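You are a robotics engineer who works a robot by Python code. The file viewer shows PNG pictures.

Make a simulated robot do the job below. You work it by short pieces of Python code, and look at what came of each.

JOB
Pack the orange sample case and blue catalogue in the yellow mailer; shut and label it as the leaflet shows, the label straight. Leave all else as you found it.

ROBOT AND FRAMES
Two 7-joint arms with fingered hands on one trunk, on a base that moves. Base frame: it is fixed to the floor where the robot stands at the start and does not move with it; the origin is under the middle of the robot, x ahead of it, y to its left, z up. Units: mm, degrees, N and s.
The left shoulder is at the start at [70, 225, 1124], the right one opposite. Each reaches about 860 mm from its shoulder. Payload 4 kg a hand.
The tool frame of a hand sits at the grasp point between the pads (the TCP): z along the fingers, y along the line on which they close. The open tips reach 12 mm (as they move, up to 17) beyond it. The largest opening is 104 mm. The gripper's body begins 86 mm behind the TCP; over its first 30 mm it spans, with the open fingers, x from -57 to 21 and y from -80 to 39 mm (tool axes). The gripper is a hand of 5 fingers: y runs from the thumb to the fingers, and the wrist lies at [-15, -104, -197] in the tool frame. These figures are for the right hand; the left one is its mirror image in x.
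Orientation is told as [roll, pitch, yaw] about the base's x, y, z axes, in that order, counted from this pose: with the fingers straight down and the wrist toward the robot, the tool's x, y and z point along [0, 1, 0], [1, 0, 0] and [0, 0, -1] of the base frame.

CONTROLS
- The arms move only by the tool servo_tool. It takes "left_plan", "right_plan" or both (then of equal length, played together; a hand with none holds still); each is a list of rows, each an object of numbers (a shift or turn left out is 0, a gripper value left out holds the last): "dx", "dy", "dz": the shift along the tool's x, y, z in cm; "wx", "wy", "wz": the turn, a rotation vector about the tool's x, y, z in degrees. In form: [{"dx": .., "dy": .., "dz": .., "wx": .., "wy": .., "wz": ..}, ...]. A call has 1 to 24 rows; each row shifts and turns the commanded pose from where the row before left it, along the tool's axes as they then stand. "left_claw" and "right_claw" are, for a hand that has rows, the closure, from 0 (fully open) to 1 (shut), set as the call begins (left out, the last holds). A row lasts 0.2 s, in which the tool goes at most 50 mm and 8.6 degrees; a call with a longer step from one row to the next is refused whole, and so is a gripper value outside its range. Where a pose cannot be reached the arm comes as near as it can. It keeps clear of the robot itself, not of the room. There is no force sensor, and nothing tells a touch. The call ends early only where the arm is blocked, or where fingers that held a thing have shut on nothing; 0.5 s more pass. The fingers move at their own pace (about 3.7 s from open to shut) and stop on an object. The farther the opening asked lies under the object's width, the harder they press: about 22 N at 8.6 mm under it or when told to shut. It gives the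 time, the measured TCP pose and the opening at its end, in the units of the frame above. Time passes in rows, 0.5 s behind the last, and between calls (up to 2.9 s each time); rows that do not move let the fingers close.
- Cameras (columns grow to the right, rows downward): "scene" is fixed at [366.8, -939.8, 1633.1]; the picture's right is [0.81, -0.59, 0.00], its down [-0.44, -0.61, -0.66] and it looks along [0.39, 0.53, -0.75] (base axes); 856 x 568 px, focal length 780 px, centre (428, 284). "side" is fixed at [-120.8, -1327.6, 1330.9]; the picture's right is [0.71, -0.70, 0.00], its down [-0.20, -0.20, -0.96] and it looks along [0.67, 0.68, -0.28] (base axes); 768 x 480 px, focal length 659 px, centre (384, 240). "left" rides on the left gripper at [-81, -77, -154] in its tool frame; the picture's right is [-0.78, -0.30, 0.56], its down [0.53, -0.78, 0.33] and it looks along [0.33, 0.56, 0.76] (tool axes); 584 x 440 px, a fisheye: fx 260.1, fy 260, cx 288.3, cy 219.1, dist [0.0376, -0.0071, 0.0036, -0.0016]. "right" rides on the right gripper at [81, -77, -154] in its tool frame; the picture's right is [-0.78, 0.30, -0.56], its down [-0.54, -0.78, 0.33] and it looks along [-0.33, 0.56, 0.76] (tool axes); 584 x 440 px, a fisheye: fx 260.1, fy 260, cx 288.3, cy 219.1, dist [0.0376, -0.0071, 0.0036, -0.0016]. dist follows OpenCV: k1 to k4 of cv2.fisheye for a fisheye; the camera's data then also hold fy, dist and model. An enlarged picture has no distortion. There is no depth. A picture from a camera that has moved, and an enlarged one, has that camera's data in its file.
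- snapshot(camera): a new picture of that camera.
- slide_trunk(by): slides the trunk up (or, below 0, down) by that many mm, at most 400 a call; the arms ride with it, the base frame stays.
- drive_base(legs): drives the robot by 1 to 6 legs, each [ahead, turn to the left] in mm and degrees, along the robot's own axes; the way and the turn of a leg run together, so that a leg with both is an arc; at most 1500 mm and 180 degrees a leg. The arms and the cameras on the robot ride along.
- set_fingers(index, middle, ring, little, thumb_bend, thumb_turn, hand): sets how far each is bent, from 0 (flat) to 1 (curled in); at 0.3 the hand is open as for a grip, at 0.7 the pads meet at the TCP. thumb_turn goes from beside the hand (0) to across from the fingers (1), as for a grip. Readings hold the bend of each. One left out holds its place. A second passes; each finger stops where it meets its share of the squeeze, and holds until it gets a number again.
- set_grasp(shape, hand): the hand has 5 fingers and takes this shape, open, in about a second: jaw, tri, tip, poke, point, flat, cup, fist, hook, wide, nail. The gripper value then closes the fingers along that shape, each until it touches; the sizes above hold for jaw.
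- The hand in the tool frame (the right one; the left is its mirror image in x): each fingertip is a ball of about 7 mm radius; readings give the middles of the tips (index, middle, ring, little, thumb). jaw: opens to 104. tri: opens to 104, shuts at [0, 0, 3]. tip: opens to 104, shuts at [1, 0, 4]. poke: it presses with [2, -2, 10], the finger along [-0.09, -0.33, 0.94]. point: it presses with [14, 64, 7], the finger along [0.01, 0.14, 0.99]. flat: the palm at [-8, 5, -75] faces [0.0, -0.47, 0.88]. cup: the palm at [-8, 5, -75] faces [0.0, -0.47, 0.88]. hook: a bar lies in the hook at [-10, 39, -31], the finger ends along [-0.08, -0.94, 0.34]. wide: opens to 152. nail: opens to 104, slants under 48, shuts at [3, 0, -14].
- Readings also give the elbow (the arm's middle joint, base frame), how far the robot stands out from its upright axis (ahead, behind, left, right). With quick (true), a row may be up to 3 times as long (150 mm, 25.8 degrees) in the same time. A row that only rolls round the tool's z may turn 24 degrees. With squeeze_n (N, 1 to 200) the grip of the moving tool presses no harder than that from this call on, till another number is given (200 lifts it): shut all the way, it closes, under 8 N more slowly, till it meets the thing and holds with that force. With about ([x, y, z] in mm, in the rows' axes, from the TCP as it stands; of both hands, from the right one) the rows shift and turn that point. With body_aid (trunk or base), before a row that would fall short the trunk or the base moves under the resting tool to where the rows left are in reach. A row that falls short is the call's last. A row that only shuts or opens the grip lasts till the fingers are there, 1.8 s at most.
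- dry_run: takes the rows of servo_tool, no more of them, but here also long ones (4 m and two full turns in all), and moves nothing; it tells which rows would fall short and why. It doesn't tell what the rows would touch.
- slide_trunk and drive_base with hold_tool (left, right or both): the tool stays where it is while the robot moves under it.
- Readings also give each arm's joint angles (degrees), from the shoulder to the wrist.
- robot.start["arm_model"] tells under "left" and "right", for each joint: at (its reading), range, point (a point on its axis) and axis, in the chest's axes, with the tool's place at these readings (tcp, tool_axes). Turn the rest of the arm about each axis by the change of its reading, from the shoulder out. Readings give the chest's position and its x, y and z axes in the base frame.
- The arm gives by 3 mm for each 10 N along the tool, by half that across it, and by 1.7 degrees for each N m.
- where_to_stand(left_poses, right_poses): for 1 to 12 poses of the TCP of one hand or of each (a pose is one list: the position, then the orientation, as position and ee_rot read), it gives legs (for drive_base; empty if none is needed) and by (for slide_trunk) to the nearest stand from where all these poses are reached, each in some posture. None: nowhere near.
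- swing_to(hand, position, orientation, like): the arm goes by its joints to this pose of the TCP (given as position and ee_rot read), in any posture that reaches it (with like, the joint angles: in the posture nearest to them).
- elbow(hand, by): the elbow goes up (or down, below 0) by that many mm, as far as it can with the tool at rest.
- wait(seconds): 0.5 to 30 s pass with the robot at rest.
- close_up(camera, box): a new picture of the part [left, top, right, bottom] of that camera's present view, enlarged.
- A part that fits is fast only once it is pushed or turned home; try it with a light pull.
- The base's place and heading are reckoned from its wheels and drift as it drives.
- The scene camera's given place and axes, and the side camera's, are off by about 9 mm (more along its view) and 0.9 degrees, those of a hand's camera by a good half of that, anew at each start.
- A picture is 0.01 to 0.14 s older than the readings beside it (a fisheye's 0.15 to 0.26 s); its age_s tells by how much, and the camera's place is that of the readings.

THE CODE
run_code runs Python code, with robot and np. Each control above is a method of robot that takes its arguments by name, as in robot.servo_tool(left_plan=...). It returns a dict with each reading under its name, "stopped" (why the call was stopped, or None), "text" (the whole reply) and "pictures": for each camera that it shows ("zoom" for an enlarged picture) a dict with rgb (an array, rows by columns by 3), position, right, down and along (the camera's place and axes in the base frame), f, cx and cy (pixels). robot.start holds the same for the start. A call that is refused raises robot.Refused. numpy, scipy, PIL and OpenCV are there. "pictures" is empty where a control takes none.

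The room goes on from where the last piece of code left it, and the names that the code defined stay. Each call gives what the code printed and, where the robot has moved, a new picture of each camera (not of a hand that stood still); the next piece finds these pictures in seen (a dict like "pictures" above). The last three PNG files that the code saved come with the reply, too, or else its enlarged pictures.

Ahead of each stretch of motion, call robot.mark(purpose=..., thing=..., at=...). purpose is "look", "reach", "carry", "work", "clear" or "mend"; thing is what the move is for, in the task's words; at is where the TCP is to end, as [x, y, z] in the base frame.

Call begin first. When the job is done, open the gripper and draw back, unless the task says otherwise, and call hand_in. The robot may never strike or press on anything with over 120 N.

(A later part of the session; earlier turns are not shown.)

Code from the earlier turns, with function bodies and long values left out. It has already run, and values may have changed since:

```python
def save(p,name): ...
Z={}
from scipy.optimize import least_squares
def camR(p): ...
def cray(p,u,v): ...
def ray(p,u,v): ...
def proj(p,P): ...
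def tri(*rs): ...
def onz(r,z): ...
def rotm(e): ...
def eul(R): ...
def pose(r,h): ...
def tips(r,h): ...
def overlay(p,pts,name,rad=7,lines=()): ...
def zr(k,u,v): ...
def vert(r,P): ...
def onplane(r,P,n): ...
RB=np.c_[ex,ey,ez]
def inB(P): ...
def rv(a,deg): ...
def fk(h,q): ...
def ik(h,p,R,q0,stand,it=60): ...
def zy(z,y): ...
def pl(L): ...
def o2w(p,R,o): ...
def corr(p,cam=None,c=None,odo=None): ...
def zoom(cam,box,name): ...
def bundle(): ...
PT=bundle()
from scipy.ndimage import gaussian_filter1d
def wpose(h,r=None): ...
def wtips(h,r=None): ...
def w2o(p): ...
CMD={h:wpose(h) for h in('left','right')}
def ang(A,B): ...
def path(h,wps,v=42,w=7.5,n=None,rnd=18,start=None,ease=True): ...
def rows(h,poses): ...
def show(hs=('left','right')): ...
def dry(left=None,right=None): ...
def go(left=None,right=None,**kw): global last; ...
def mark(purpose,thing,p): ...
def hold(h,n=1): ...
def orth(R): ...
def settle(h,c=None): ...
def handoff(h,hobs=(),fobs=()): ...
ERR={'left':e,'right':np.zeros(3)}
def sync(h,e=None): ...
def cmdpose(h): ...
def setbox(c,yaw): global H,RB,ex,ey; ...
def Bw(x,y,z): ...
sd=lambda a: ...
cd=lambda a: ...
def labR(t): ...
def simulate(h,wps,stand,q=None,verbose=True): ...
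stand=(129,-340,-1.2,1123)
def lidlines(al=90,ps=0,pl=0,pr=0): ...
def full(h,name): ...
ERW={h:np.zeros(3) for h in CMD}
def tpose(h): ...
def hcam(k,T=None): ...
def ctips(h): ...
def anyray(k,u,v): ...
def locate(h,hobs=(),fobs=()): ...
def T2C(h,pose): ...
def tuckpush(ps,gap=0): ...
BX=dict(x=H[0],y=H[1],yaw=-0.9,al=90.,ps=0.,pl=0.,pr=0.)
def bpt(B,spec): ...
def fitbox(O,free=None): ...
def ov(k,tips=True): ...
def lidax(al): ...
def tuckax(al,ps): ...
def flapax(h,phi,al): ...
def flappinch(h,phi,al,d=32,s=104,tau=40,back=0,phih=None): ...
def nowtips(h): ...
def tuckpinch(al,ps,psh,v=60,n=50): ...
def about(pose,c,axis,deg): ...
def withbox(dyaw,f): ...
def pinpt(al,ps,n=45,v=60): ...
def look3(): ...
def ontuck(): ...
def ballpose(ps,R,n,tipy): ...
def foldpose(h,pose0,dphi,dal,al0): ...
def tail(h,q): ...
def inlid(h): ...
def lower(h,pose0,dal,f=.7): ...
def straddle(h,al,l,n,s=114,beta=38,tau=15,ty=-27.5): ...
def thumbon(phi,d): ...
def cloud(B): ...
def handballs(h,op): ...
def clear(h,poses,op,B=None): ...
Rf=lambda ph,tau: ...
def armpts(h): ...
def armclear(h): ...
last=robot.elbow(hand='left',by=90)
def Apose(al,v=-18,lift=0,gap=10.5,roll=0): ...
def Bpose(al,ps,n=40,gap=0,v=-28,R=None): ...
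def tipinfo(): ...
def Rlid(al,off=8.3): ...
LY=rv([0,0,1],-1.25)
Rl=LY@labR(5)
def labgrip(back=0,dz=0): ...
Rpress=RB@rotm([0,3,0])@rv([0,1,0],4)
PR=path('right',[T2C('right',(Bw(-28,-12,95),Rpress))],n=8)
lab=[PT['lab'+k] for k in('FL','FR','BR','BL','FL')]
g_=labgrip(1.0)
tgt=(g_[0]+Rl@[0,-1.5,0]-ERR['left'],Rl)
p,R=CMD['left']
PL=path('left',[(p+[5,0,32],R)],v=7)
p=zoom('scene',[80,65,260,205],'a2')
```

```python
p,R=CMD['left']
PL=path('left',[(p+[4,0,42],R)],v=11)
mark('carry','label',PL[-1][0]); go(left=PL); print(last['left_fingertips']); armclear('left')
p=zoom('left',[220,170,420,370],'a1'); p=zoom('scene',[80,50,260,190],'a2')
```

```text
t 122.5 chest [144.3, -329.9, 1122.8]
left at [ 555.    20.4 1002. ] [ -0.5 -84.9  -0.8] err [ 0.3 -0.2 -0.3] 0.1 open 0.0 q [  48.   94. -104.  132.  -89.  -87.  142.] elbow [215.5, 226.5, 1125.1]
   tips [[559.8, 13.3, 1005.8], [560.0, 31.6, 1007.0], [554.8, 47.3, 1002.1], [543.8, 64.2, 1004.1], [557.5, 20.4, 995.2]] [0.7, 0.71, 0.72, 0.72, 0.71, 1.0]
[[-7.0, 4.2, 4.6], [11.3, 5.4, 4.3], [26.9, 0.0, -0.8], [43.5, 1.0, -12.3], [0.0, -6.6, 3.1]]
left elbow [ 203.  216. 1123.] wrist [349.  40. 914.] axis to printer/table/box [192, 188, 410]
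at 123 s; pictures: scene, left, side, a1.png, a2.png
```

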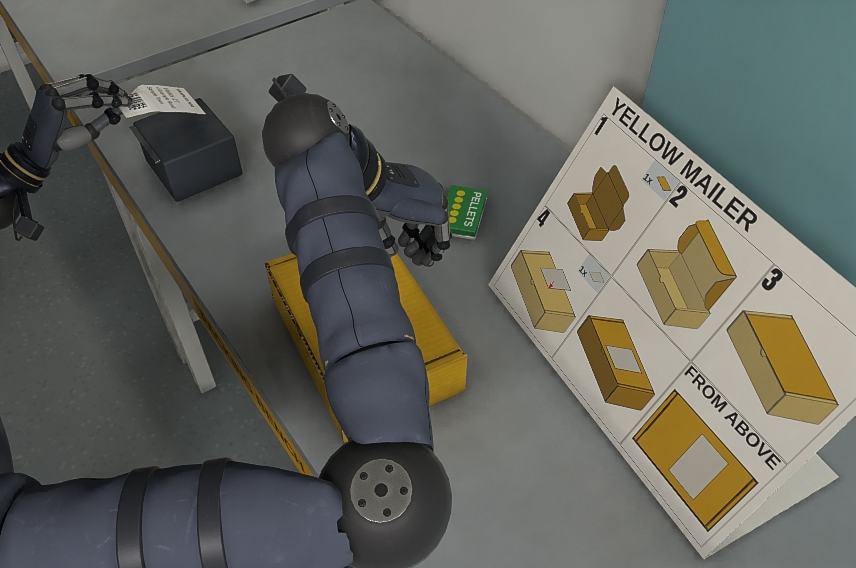

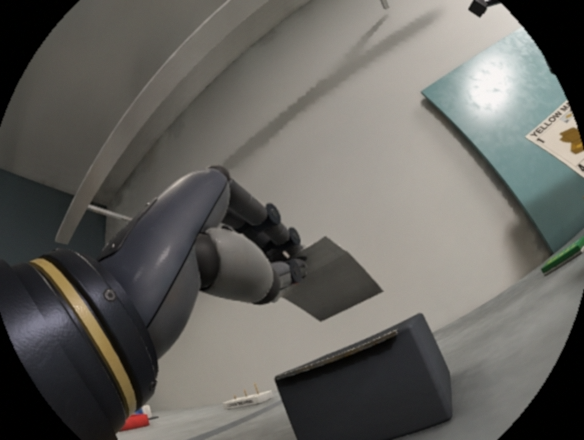

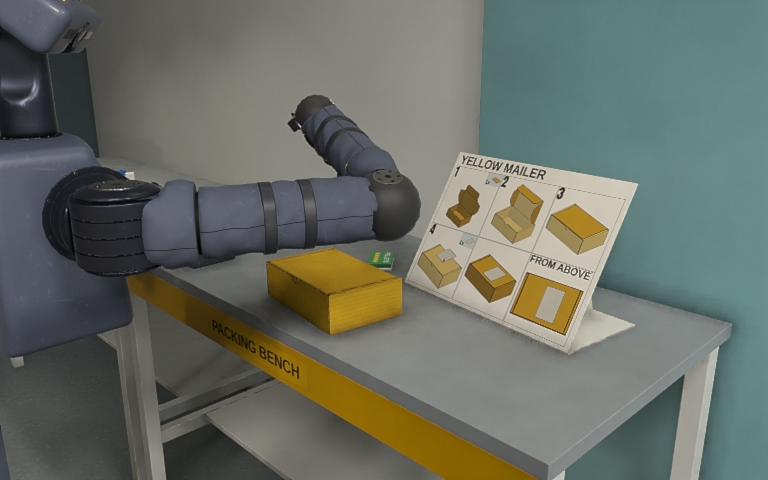

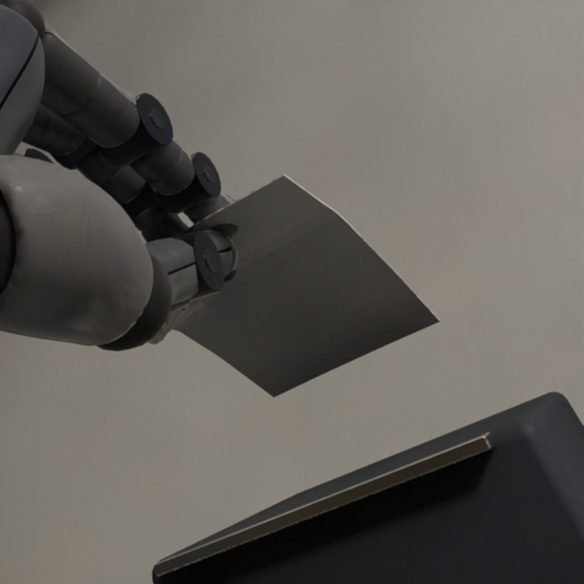

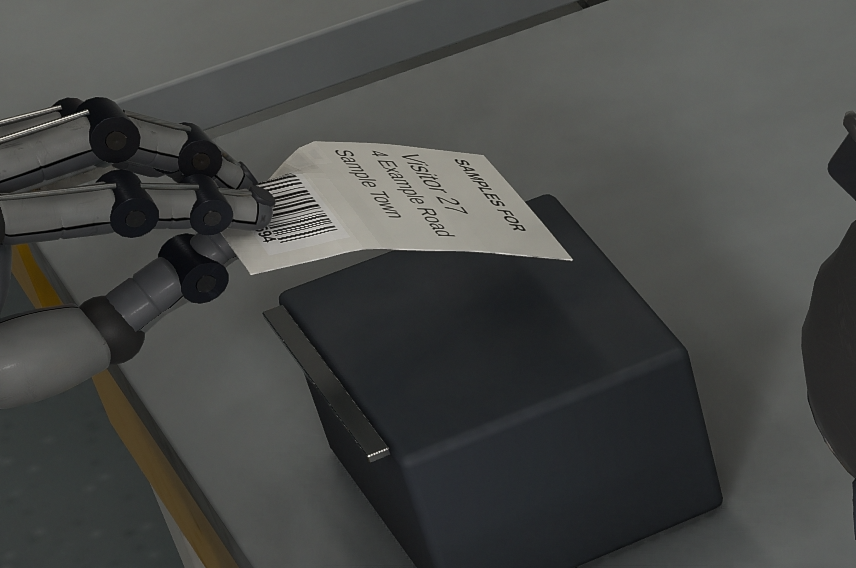

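```python
import inspect
print(tri(anyray('a1',285,175),anyray('a2',251,274)))
print(tri(anyray('a1',439,321),anyray('a2',572,260)))
print(tri(anyray('a1',274,396),anyray('a2',484,155)))
print(CMD, ERR)
print(tpose('left'))
print(nowtips('left'))
```

```text
(array([550.6, -10.5, 999.6]), [0.2, 0.2])
(array([655.7, -11.9, 960.3]), [0.5, 0.5])
(array([657.4,  63.6, 961.5]), [0.4, 0.4])
{'left': (array([ 554.7,   20.6, 1002.3]), array([[ 0. ,  0.1,  1. ],
       [ 1. , -0. , -0. ],
       [ 0. ,  1. , -0.1]])), 'right': (array([ 693.8, -440.3, 1017. ]), array([[ 0.2,  1. , -0. ],
       [ 1. , -0.2,  0.1],
       [ 0.1, -0.1, -1. ]]))} {'left': array([ 3.2,  2.5, -2.6]), 'right': array([3.9, 2.7, 1.5])}
(array([557.9,  23.1, 999.7]), array([[ 0. ,  0.1,  1. ],
       [ 1. , -0. , -0. ],
       [ 0. ,  1. , -0.1]]))
left tips now [[-7.3, 3.8, 4.2], [10.7, 4.8, 4.1], [26.9, -0.3, -0.8], [42.7, 0.7, -11.9], [-0.4, -6.3, 3.2]]
None
at 123 s; pictures: scene, side
```

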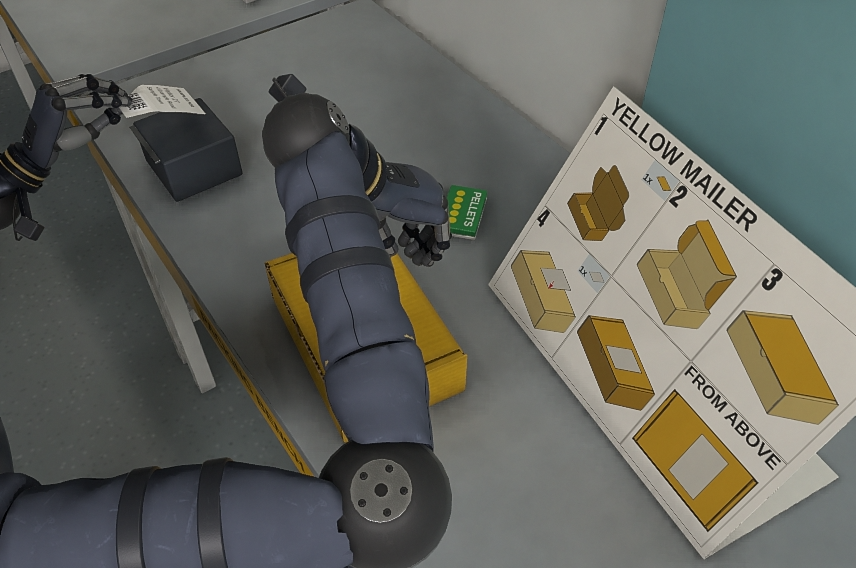

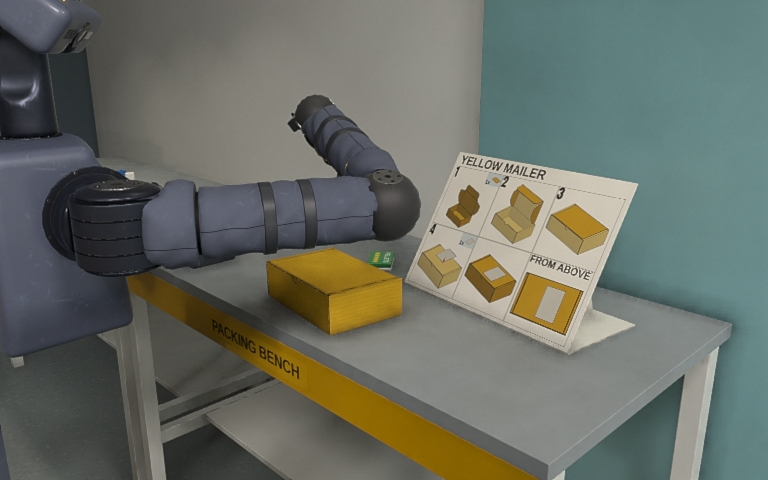

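```python
zoom('scene',[50,50,230,170],'b1')
full('left','b2')
full('right','b3')
print(LY, BX, stand)
```

```text
[[ 1.  0.  0.]
 [-0.  1.  0.]
 [ 0.  0.  1.]] {'x': np.float64(727.2447796385396), 'y': np.float64(-430.25678037889975), 'yaw': np.float64(-9.320602557823943), 'al': 0, 'ps': 90, 'pl': 88.5, 'pr': 88.5} (129, -340, -1.2, 1123)
at 123 s; pictures: b1.png
```

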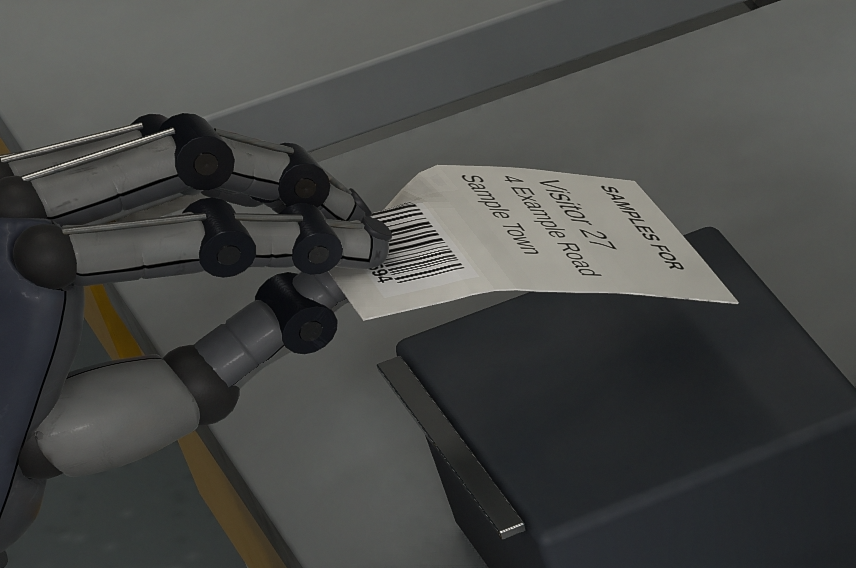

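```python
r=robot.snapshot(camera='left'); save(r['pictures']['left'],'b2.png')
r2=robot.snapshot(camera='right'); save(r2['pictures']['right'],'b3.png')
save(Z['a1'],'a1.png')
```

```text
at 123 s; pictures: b2.png, b3.png, a1.png
```

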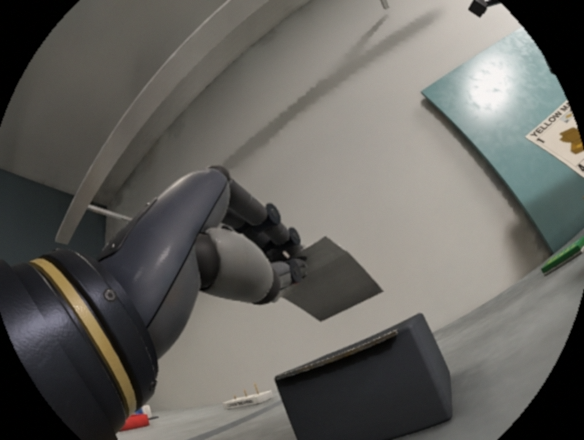

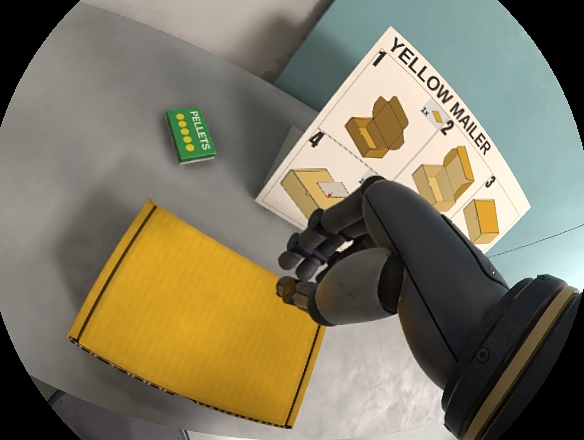

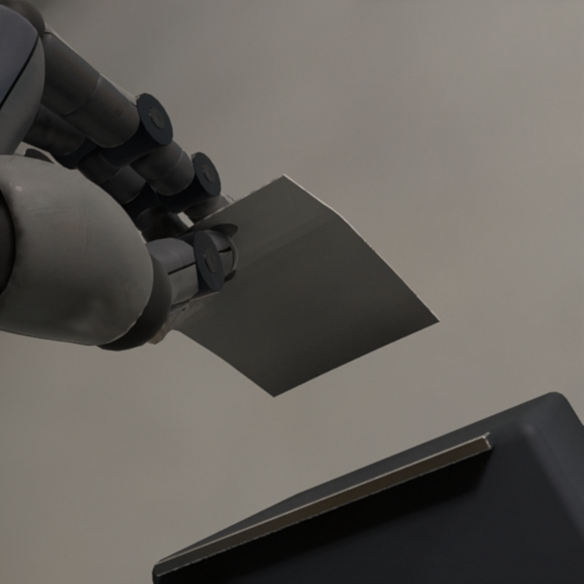

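```python
zoom('scene',[490,230,800,560],'c1')
zoom('side',[405,200,605,360],'c2')
pT,RT=tpose('left')
FRc=tri(anyray('a1',439,321),anyray('a2',572,260))[0]; FLc=tri(anyray('a1',274,396),anyray('a2',484,155))[0]; NRc=tri(anyray('a1',285,175),anyray('a2',251,274))[0]
KRc=tri(anyray('a1',338,215),anyray('b1',497,291)); print('kink',KRc)
far=(FRc+FLc)/2; off=LY.T@(far-pT); print('far edge rel. TCP',off, 'LY yaw',np.degrees(np.arctan2(LY[1,0],LY[0,0])))
print('edge yaws',np.degrees(np.arctan2(*(FRc-NRc)[[1,0]])), np.degrees(np.arctan2(*(FLc-FRc)[[1,0]]))-90)
print([ (j['range']) for j in robot.start['arm_model']['left']['joints']] if 'joints' in robot.start['arm_model']['left'] else robot.start['arm_model']['left'])
BY=rv([0,0,1],BX['yaw'])
for t in (5,12,20):
    Rp=BY@labR(t); print('pitch',t)
    wps=[(np.array([535,-140,1002.]),Rl),(Bw(-125,60,72),Rp),(Bw(-118,-25,55),Rp),(Bw(-120,-25,32),Rp),(Bw(-190,-25,40),Rp)]
    simulate('left',wps,stand)
    P=path('left',wps); dry(left=P); print(clear('left',P,0))
```

```text
kink (array([588.3, -10.9, 993.8]), [0.6, 0.6])
far edge rel. TCP [ 98.6   4.9 -38.7] LY yaw -1.25
edge yaws -0.7695122998566154 -1.294688941657384
{'at': [106.21, -0.46, -86.06, 70.68, -110.95, 86.92, -108.99], 'range': [[-66.0, 170.0], [-23.0, 147.0], [-147.0, 147.0], [2.0, 144.0], [-164.0, 164.0], [-115.0, 115.0], [-172.0, 172.0]], 'point': [[69.8, 155.3, 0.0], [69.8, 225.3, 0.0], [164.9, 224.5, 27.7], [386.1, 202.7, 93.5], [433.4, 115.5, 113.5], [495.0, -83.5, 145.7], [528.1, -83.5, 101.8]], 'axis': [[0.0, -1.0, 0.0002], [-0.2794, 0.0002, 0.9602], [-0.9602, 0.008, -0.2793], [0.2782, -0.0689, -0.9581], [-0.2922, 0.9441, -0.1528], [0.755, 0.3258, 0.569], [-0.6018, -0.0002, 0.7986]], 'slides': [False, False, False, False, False, False, False], 'tcp': [599.5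, -98.5, -51.5], 'tool_axes': [[-0.0005, 1.0, -0.0001], [1.0, 0.0005, 0.0], [0.0, -0.0001, -1.0]]}
pitch 5
   left [ 535. -140. 1002.] e 0 [  45.   66. -105.  143.  -89.  -96.  104.] elb [ 315.  175. 1011.] wr [ 330. -121.  915.]
   left [ 614. -351.  996.] e 0 [ 51.  26. -97. 120. -74. -90.  92.] elb [443.   6. 931.] wr [ 413. -303.  909.]
   left [ 607. -436.  978.] e 0 [ 49.  11. -97. 108. -75. -91.  89.] elb [451. -81. 906.] wr [ 406. -388.  892.]
   left [ 605. -435.  956.] e 0 [ 47.  10. -98. 105. -77. -92.  92.] elb [444. -81. 899.] wr [ 404. -387.  869.]
   left [ 536. -424.  964.] e 0 [  43.   11. -103.  114.  -83.  -97.   83.] elb [426. -79. 881.] wr [ 335. -376.  877.]
every row is in reach
left fingertips at the last pose, as now bent (base frame): [[555.0, -423.0, 967.0], [558.0, -405.0, 968.0], [555.0, -388.0, 963.0], [547.0, -371.0, 965.0], [554.0, -416.0, 957.0]]
[276, 257, 232, 197, 163, 128, 92, 62, 43, 39, 31, 23, 10, 5, 25, 35]
pitch 12
   left [ 535. -140. 1002.] e 0 [  45.   66. -105.  143.  -89.  -96.  104.] elb [ 315.  175. 1011.] wr [ 330. -121.  915.]
   left [ 614. -351.  996.] e 0 [ 52.  26. -95. 125. -65. -90.  87.] elb [446.   7. 934.] wr [ 404. -301.  934.]
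   left [ 607. -436.  978.] e 0 [ 50.  11. -95. 112. -66. -92.  85.] elb [454. -81. 911.] wr [ 397. -386.  917.]
   left [ 605. -435.  956.] e 0 [ 48.  11. -97. 110. -69. -92.  88.] elb [448. -80. 903.] wr [ 395. -386.  894.]
   left [ 536. -424.  964.] e 0 [  44.   10. -102.  119.  -75.  -99.   79.] elb [430. -82. 884.] wr [ 326. -375.  902.]
every row is in reach
left fingertips at the last pose, as now bent (base frame): [[555.0, -423.0, 966.0], [558.0, -405.0, 967.0], [555.0, -388.0, 963.0], [547.0, -371.0, 967.0], [553.0, -415.0, 957.0]]
[276, 257, 232, 197, 163, 128, 93, 63, 46, 41, 37, 30, 14, 8, 25, 36]
pitch 20
   left [ 535. -140. 1002.] e 0 [  45.   66. -105.  143.  -89.  -96.  104.] elb [ 315.  175. 1011.] wr [ 330. -121.  915.]
   left [ 614. -351.  996.] e 0 [ 53.  26. -92. 129. -54. -91.  82.] elb [451.   5. 940.] wr [ 398. -300.  965.]
   left [ 607. -436.  978.] e 0 [ 51.  10. -93. 116. -56. -94.  80.] elb [460. -84. 917.] wr [ 391. -385.  948.]
   left [ 605. -435.  956.] e 0 [ 50.  10. -95. 114. -59. -94.  83.] elb [454. -81. 910.] wr [ 389. -385.  925.]
   left [ 536. -424.  964.] e 0 [  45.    9. -100.  123.  -66. -101.   75.] elb [436. -89. 890.] wr [ 320. -374.  933.]
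every row is in reach
left fingertips at the last pose, as now bent (base frame): [[556.0, -423.0, 965.0], [559.0, -405.0, 966.0], [555.0, -388.0, 963.0], [548.0, -371.0, 968.0], [552.0, -415.0, 956.0]]
[276, 257, 232, 197, 163, 128, 94, 65, 48, 44, 41, 33, 18, 12, 26, 36]
at 123 s; pictures: scene, side, c1.png, c2.png
```

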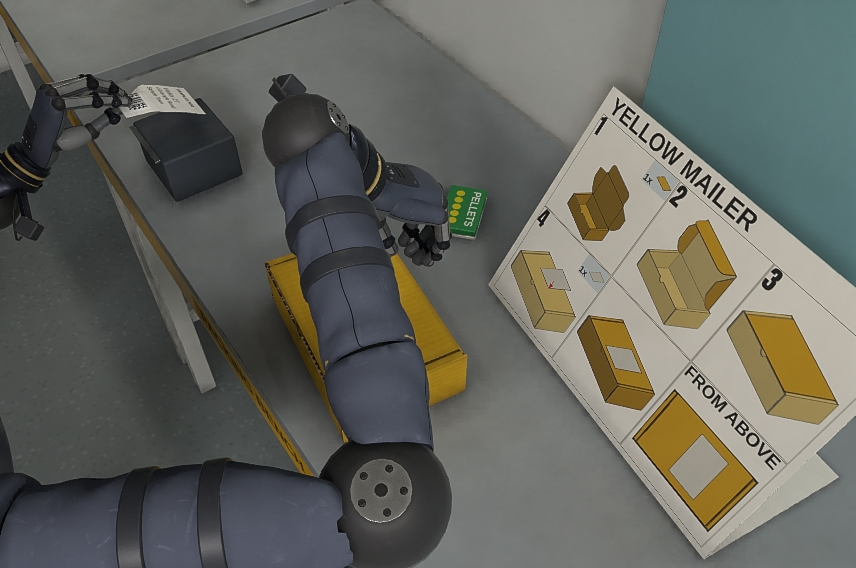

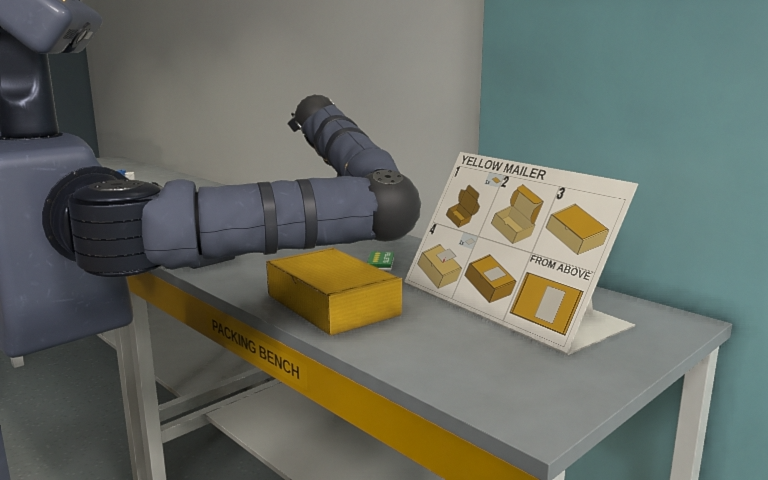

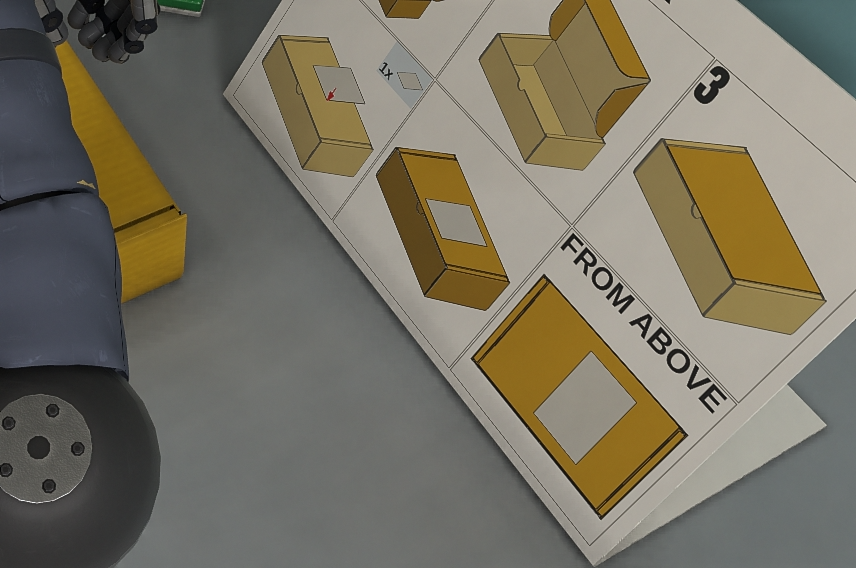

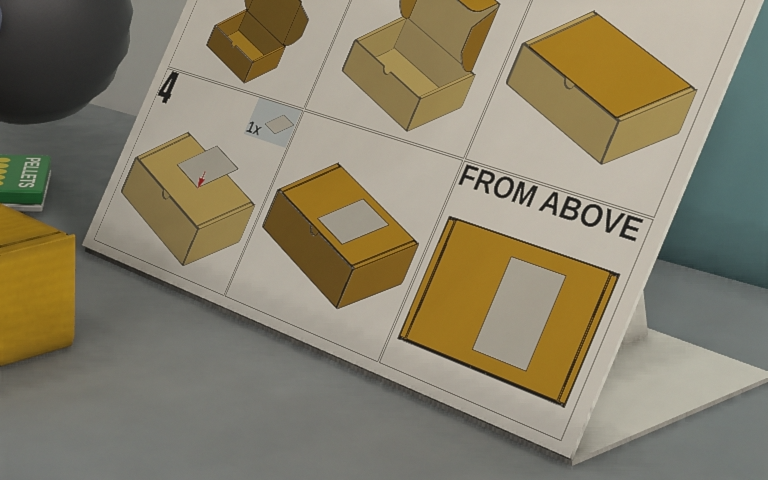

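```python
Rp=BY@labR(12); ERR['left']=np.array([2.0,3.0,-1.0])
tgt=T2C('left',(Bw(-113.2,-25.2,64),Rp))
wps=[(np.array([585,-150,1002.]),rv([0,0,1],-3.5)@labR(6)),(Bw(-120,55,77),BY@labR(10.5)),tgt]
simulate('left',wps,stand)
P=path('left',wps,v=40,rnd=30); t=dry(left=P); print(clear('left',P,0))
offT=RT.T@(far-pT); print([int((p+R@offT)[2]) for p,R in P])
if 'every row' in t:
    mark('carry','label',tgt[0]); go(left=P); armclear('left')
```

```text
left [ 585. -150. 1002.] e 0 [  50.   64. -101.  138.  -80.  -90.  108.] elb [ 332.  169. 1016.] wr [ 379. -122.  919.]
   left [ 618. -357. 1000.] e 0 [ 53.  25. -95. 123. -66. -90.  88.] elb [450.   1. 936.] wr [ 410. -307.  934.]
   left [ 609. -440.  988.] e 0 [ 51.  10. -95. 112. -65. -92.  84.] elb [459. -85. 915.] wr [ 400. -390.  927.]
every row is in reach
left fingertips at the last pose, as now bent (base frame): [[629.0, -438.0, 991.0], [632.0, -421.0, 992.0], [629.0, -404.0, 988.0], [621.0, -386.0, 991.0], [627.0, -431.0, 981.0]]
[275, 253, 224, 197, 160, 125, 92, 64, 48, 47, 44, 39, 35, 33]
[963, 963, 962, 962, 961, 960, 958, 957, 955, 953, 950, 945, 940, 938]
t 125.8 chest [144.3, -330.3, 1122.7]
left at [ 610.  -441.   986.6] [  0.2 -78.1  -9.3] err [ 0.6 -1.2 -1.9] 0.3 open 0.0 q [ 54.   9. -97. 112. -63. -95.  86.] elbow [484.4, -79.4, 926.7]
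   tips [[613.8, -447.9, 989.1], [617.1, -430.7, 991.0], [613.5, -414.3, 986.8], [605.2, -396.2, 990.1], [610.5, -441.1, 979.1]] [0.7, 0.71, 0.72, 0.72, 0.7, 1.0]
left elbow [467. -87. 926.] wrist [ 401. -391.  925.] axis to printer/table/box [107, 93, 168]
at 126 s; pictures: scene, left, side
```

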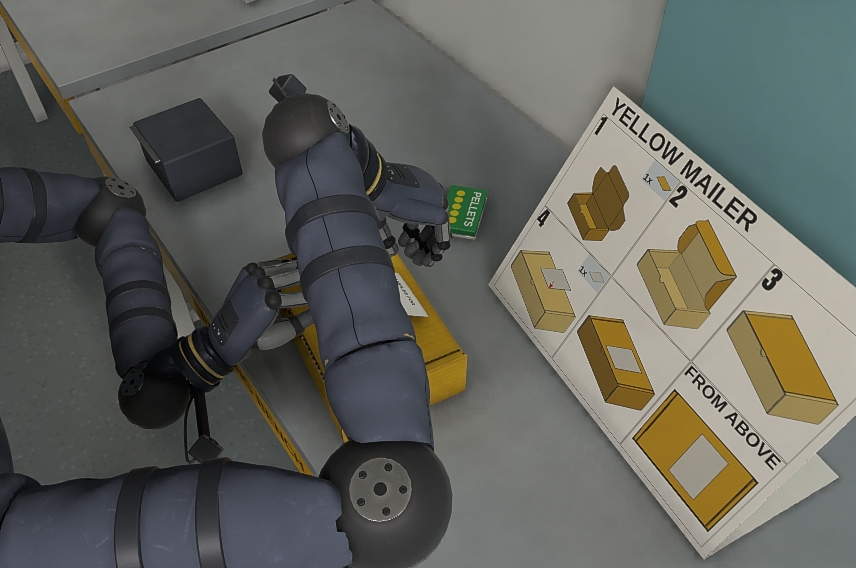

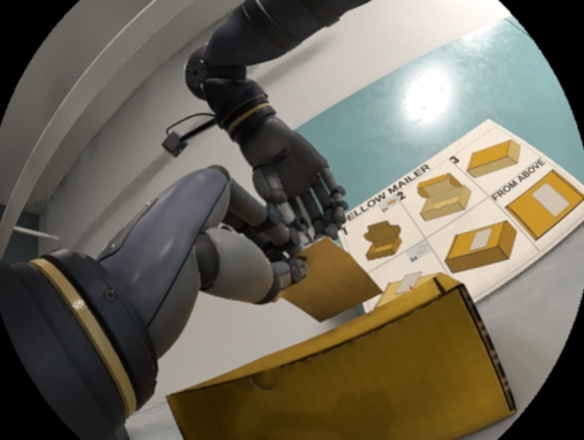

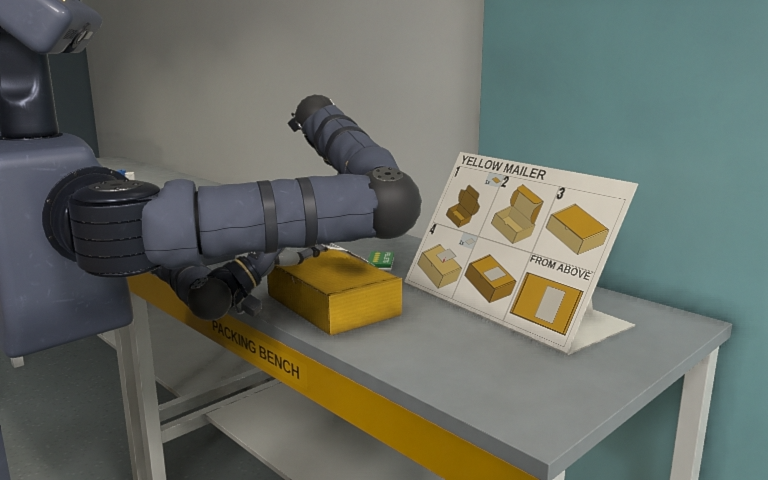

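```python
zoom('right',[60,180,340,440],'d1')
zoom('left',[250,190,480,360],'d2')
zoom('scene',[330,250,510,410],'d3')
```

```text
at 126 s; pictures: d1.png, d2.png, d3.png
```

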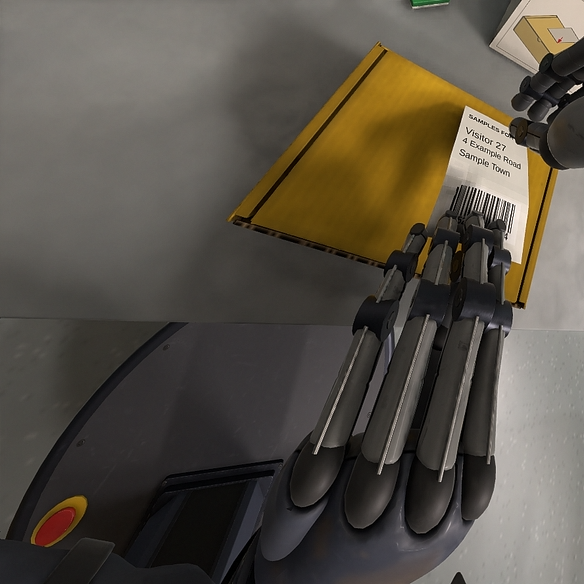

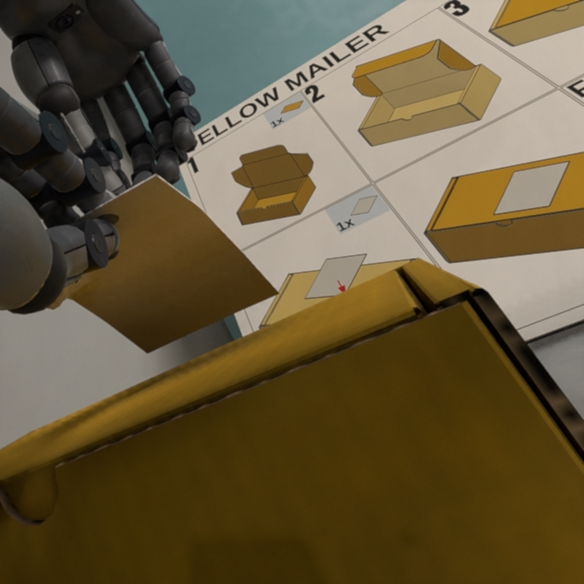

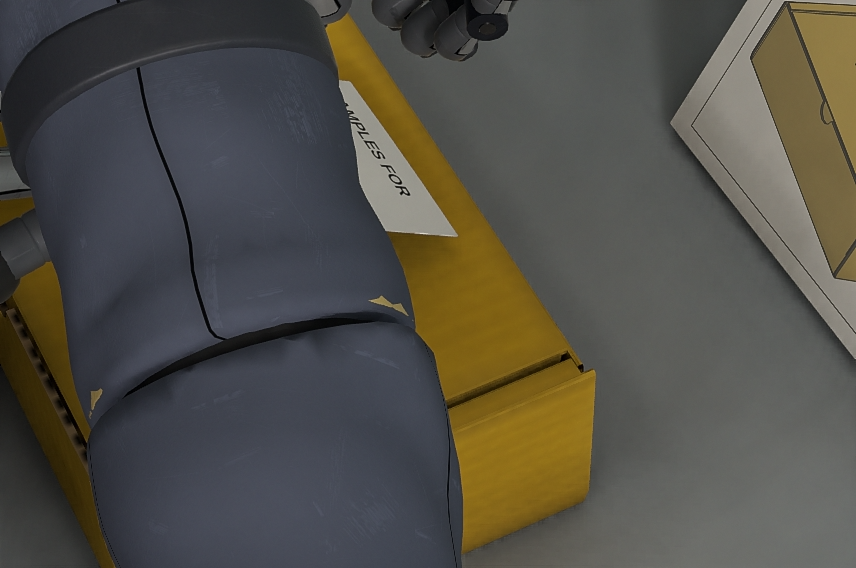

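```python
for nm,obs in (('FR',[('d2',279,293),('d3',457,236)]),('FL',[('d2',147,353),('d3',350,81)]),('FL3',[('d2',147,353),('d3',350,81),('d1',465,106)]),('NR',[('d2',156,174),('d1',521,264)])):
    Pq,e=tri(*[anyray(*o) for o in obs]); print(nm,inB(Pq),e)
zoom('right',[140,230,310,400],'d4')
ov('d1',tips=False); ov('d2',tips=False); ov('d3',tips=False)
# direction of far edge against the hinge edge in the scene picture
a,b=inB(onz(anyray('d3',457,236),938)),inB(onz(anyray('d3',350,81),938)); print(a,b,np.degrees(np.arctan2(-(b-a)[0],(b-a)[1])))
a,b=inB(onz(anyray('d3',569,347),925)),inB(onz(anyray('d3',351,17),925)); print(a,b,np.degrees(np.arctan2(-(b-a)[0],(b-a)[1])))
```

```text
FR [-16.8 -57.4  12. ] [0.7, 0.7]
FL [-18.7  18.8  13.1] [0.8, 0.8]
FL3 [-18.7  18.1  13.5] [1.4, 0.5, 1.1]
NR [-117.3  -59.1   66.2] [0.8, 0.8]
[-17.8 -60.1  14.5] [-19.1  16.7  14.5] 0.9866813574535537
[  -2.1 -107.5    1.5] [-0.8 54.9  1.5] -0.46858046001059783
at 126 s; pictures: d1.png, d2.png, d3.png
```

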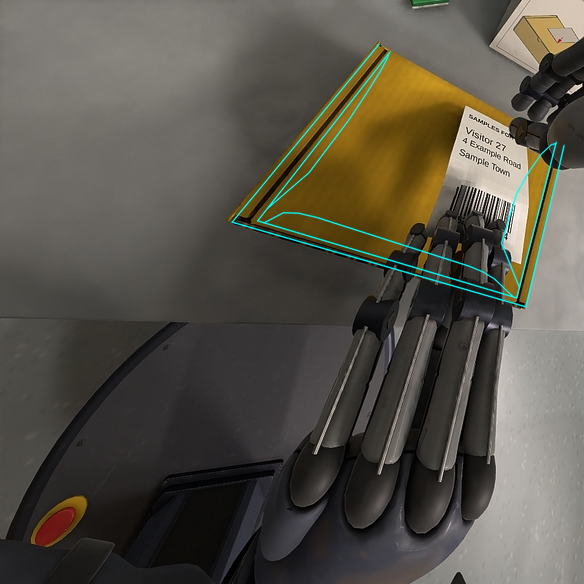

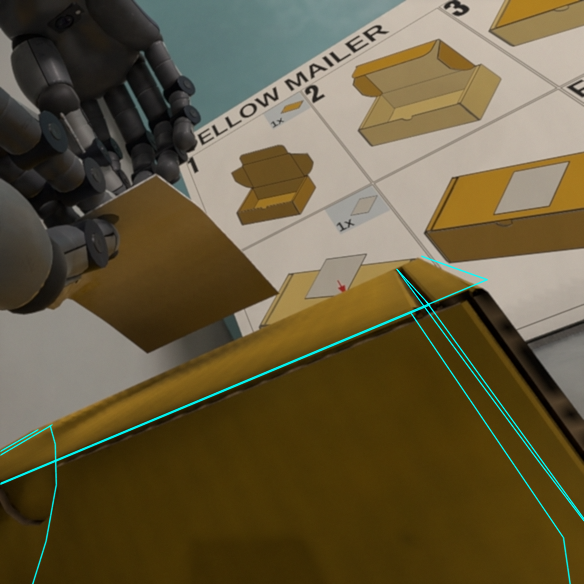

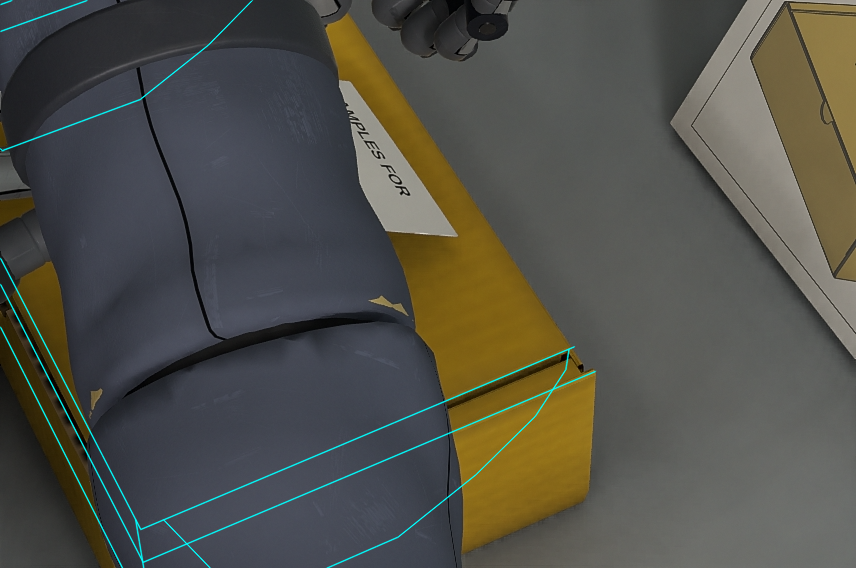

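```python
zoom('right',[130,190,300,330],'d5')
zoom('right',[60,190,200,360],'d6')
save(Z['d4'],'d4.png')
```

```text
at 126 s; pictures: d5.png, d6.png, d4.png
```

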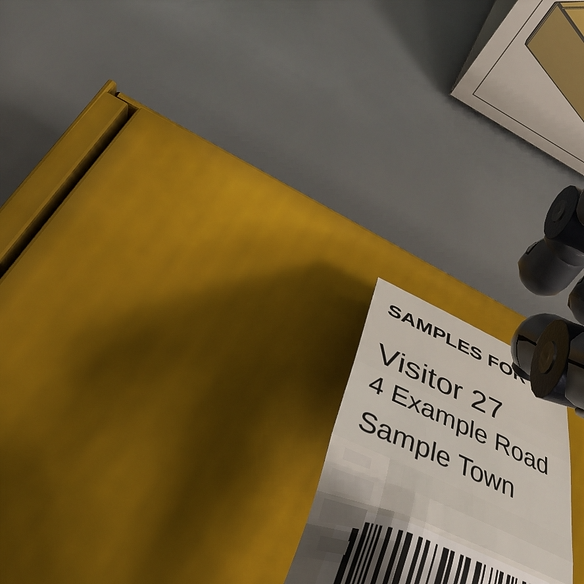

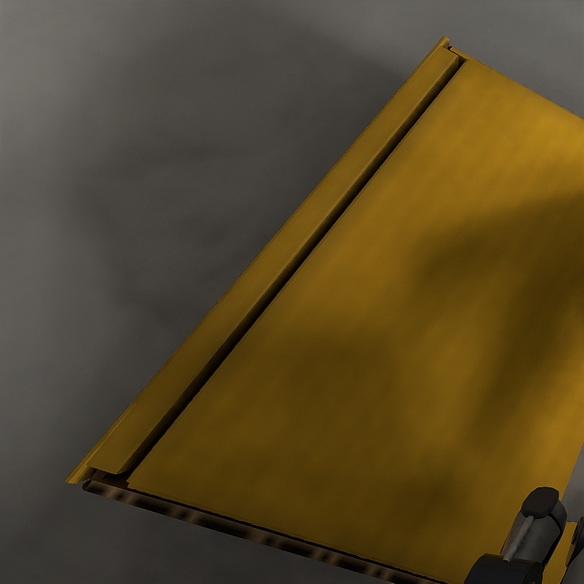

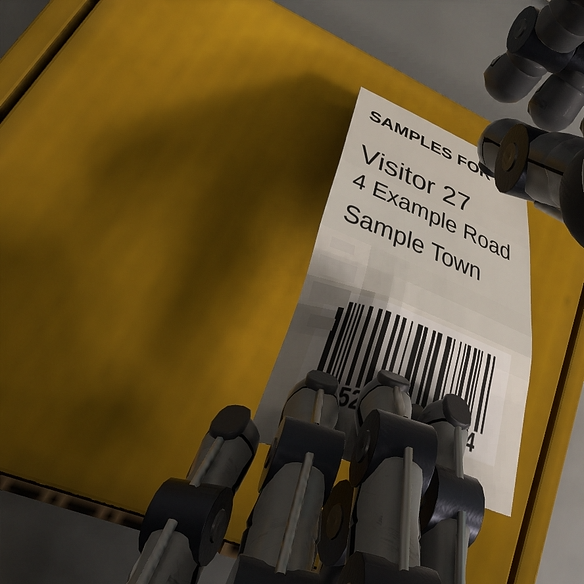

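```python
def edge(k,a,b,z,z2=None):
    A,B=inB(onz(anyray(k,*a),z)),inB(onz(anyray(k,*b),z2 or z)); d=B-A
    print(k,A,B,round((np.degrees(np.arctan2(d[1],d[0]))+45)%90-45,2))
edge('d5',(138,106),(520,310),924.5)
edge('d5',(378,278),(511,348),936.5,936.5)
edge('d5',(378,278),(511,348),936.5,936.0)
edge('d6',(127,483),(467,60),925.5)
edge('d6',(127,484),(440,579),925.5)
edge('d4',(361,87),(477,143),936.5)
zoom('side',[255,225,415,340],'d7'); ov('d7',tips=False)
```

```text
d5 [ -0.2 109.2   1. ] [  1.2 -39.2   1. ] 0.53
d5 [-17.2  16.9  13. ] [-17.1 -36.3  13. ] 0.03
d5 [-17.2  16.9  13. ] [-17.  -36.5  12.5] 0.2
d6 [-150.4  109.5    2. ] [ -1.4 108.3   2. ] -0.43
d6 [-150.6  109.3    2. ] [-151.3   23.1    2. ] -0.44
d4 [-17.   16.8  13. ] [-15.1 -35.2  13. ] 2.04
at 126 s; pictures: d7.png
```

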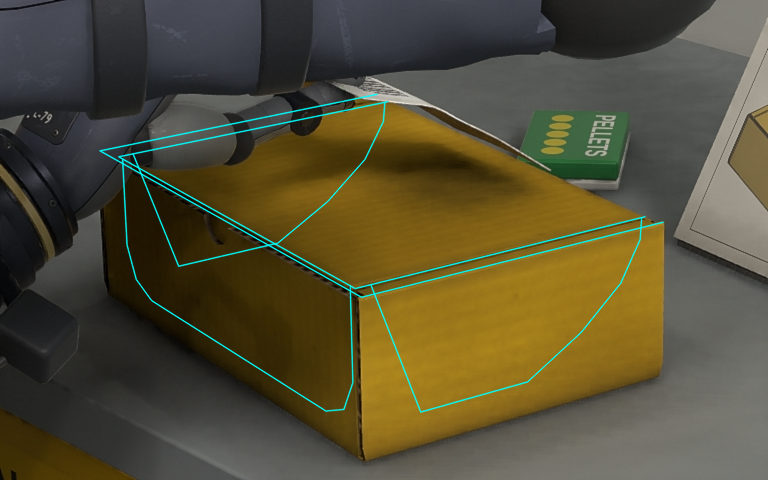

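```python
from scipy.ndimage import map_coordinates
def fitedge(k,a,b,w=6,ch=None):
    im=Z[k]['rgb'].astype(float); a=np.array(a,float); b=np.array(b,float); t=(b-a)/np.linalg.norm(b-a); n=np.array([-t[1],t[0]]); S=np.arange(-w,w+.01,.25); pts=[]
    for f in np.linspace(.06,.94,40):
        c=a+f*(b-a); pr=0
        for dt in (-2,-1,0,1,2):
            q=c+dt*t+S[:,None]*n; pr=pr+np.array([map_coordinates(im[...,i],[q[:,1],q[:,0]],order=1) for i in range(3)])
        g=gaussian_filter1d(pr,3,axis=1,order=1); g=np.linalg.norm(g,axis=0) if ch is None else np.array(ch)@g
        pts.append((f,S[np.argmax(g)]))
    pts=np.array(pts); s=least_squares(lambda x:x[0]+x[1]*pts[:,0]-pts[:,1],[0,0],loss='soft_l1',f_scale=.3).x
    return a+n*s[0],b+n*(s[0]+s[1])
edge('d5',*fitedge('d5',(150,113),(520,310)),924.5)
edge('d5',*fitedge('d5',(378,278),(508,346)),936.5,936)
edge('d4',*fitedge('d4',(361,87),(475,143)),936.5,936)
edge('d4',*fitedge('d4',(275,2),(485,118)),924.5)
edge('d3',*fitedge('d3',(457,236),(350,81)),935.5,936.5)
edge('d3',*fitedge('d3',(565,341),(355,23)),924.5)
```

```text
d5 [  1.  105.3   1. ] [ -0.2 -39.    1. ] -0.46
d5 [-16.7  16.9  13. ] [-16.2 -35.2  12.5] 0.55
d4 [-16.7  16.8  13. ] [-16.2 -34.5  12.5] 0.54
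d4 [ 0.6 59.5  1. ] [ -0.2 -39.4   1. ] -0.43
d3 [-16.3 -58.2  12. ] [-18.3  18.   13. ] 1.56
d3 [  -1.4 -104.4    1. ] [-0.7 52.   1. ] -0.25
at 126 s; pictures: none, as the robot has not moved
```

```python
Q=rv([0,0,1],-1.2); c=Bw(-17.3,-20.2,12.5); p0,R0=CMD['left']
p1=c+Q@(p0+ERR['left']-c)-ERR['left']; R1=Q@R0
a=p1+RB@np.array([-2.2,0,-6]); b=p1+RB@np.array([-2.2,0,-10.5]); m=p1+RB@np.array([-6.0,0,-19.5]); e=p1+RB@np.array([-8.8,0,-28.5])
PL=path('left',[(a,R1)],n=2,ease=False)+[(b,R1),((b+m)/2,R1),(m,R1),((m+e)/2,R1),(e,R1)]
PR=path('right',[T2C('right',(Bw(-33,-17,26),Rpress))],n=len(PL))
def hh(L,R,oL=0,oR=0):
    A=handballs('left',oL);B=handballs('right',oR); a=L[0]+ERR['left']+A[:,:3]@L[1].T; b=R[0]+ERR['right']+B[:,:3]@R[1].T
    return int((np.linalg.norm(a[:,None]-b[None],axis=2)-A[:,3,None]-B[None,:,3]).min())
print([hh(l,r) for l,r in zip(PL,PR)], hh(PL[-1],T2C('right',(Bw(-33,-17,10),Rpress)),20), clear('left',PL,0))
print(inB(tpose('right')[0]),[inB(t) for t in ctips('right')])
t=dry(left=PL,right=PR)
if 'every row' in t:
    mark('carry','label',e); go(left=PL,right=PR); armclear('left')
    zoom('right',[110,200,330,400],'e1'); zoom('left',[250,190,480,360],'e2'); zoom('side',[270,225,400,310],'e3')
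```

```text
[55, 51, 47, 45, 44, 44, 45] 35 [31, 29, 25, 21, 16, 11, 7]
[-28. -12.  95.] [array([-19.3,  -5.4,  91.3]), array([-20.3, -22.3,  90.2]), array([-18.8, -39.9,  92. ]), array([-16.4, -55. , 103.7]), array([-38.3, -12.1,  91.6])]
every row is in reach
left fingertips at the last pose, as now bent (base frame): [[621.0, -434.0, 962.0], [624.0, -417.0, 963.0], [621.0, -400.0, 960.0], [613.0, -383.0, 963.0], [619.0, -427.0, 952.0]]
right fingertips at the last pose, as now bent (base frame): [[713.0, -430.0, 944.0], [710.0, -446.0, 943.0], [708.0, -464.0, 946.0], [709.0, -480.0, 957.0], [694.0, -433.0, 946.0]]
t 127.6 chest [144.3, -330.1, 1123.6]
left at [ 602.3 -436.1  956.4] [  0.4 -78.1 -10.8] err [ 1.3  0.3 -3.6] 78.6 open 0.0 q [  52.   11. -100.  110.  -66.  -95.   89.] elbow [477.0, -70.7, 914.7]
   tips [[599.0, -440.8, 960.3], [601.4, -425.5, 964.3], [607.7, -410.0, 960.0], [606.1, -391.2, 952.7], [609.1, -437.3, 956.4]] [0.7, 0.71, 0.72, 0.72, 0.7, 1.0]
right at [ 687.6 -444.   948. ] [ 3.7  2.8 -9.1] err [-0.4  0.4 -0. ] 78.6 open 2.0 q [ 83.  34. -77. 108.  54. -90.  79.] elbow [491.2, -734.5, 1096.5]
   tips [[695.1, -440.2, 955.9], [689.6, -456.2, 954.0], [681.6, -472.0, 955.2], [665.8, -482.0, 959.6], [688.7, -444.0, 937.3]] [0.68, 0.69, 0.69, 0.68, 0.69, 1.0]
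left elbow [459. -79. 917.] wrist [ 393. -382.  895.] axis to printer/table/box [108, 92, 178]
at 128 s; pictures: scene, right, left, side, e1.png, e2.png, e3.png
```

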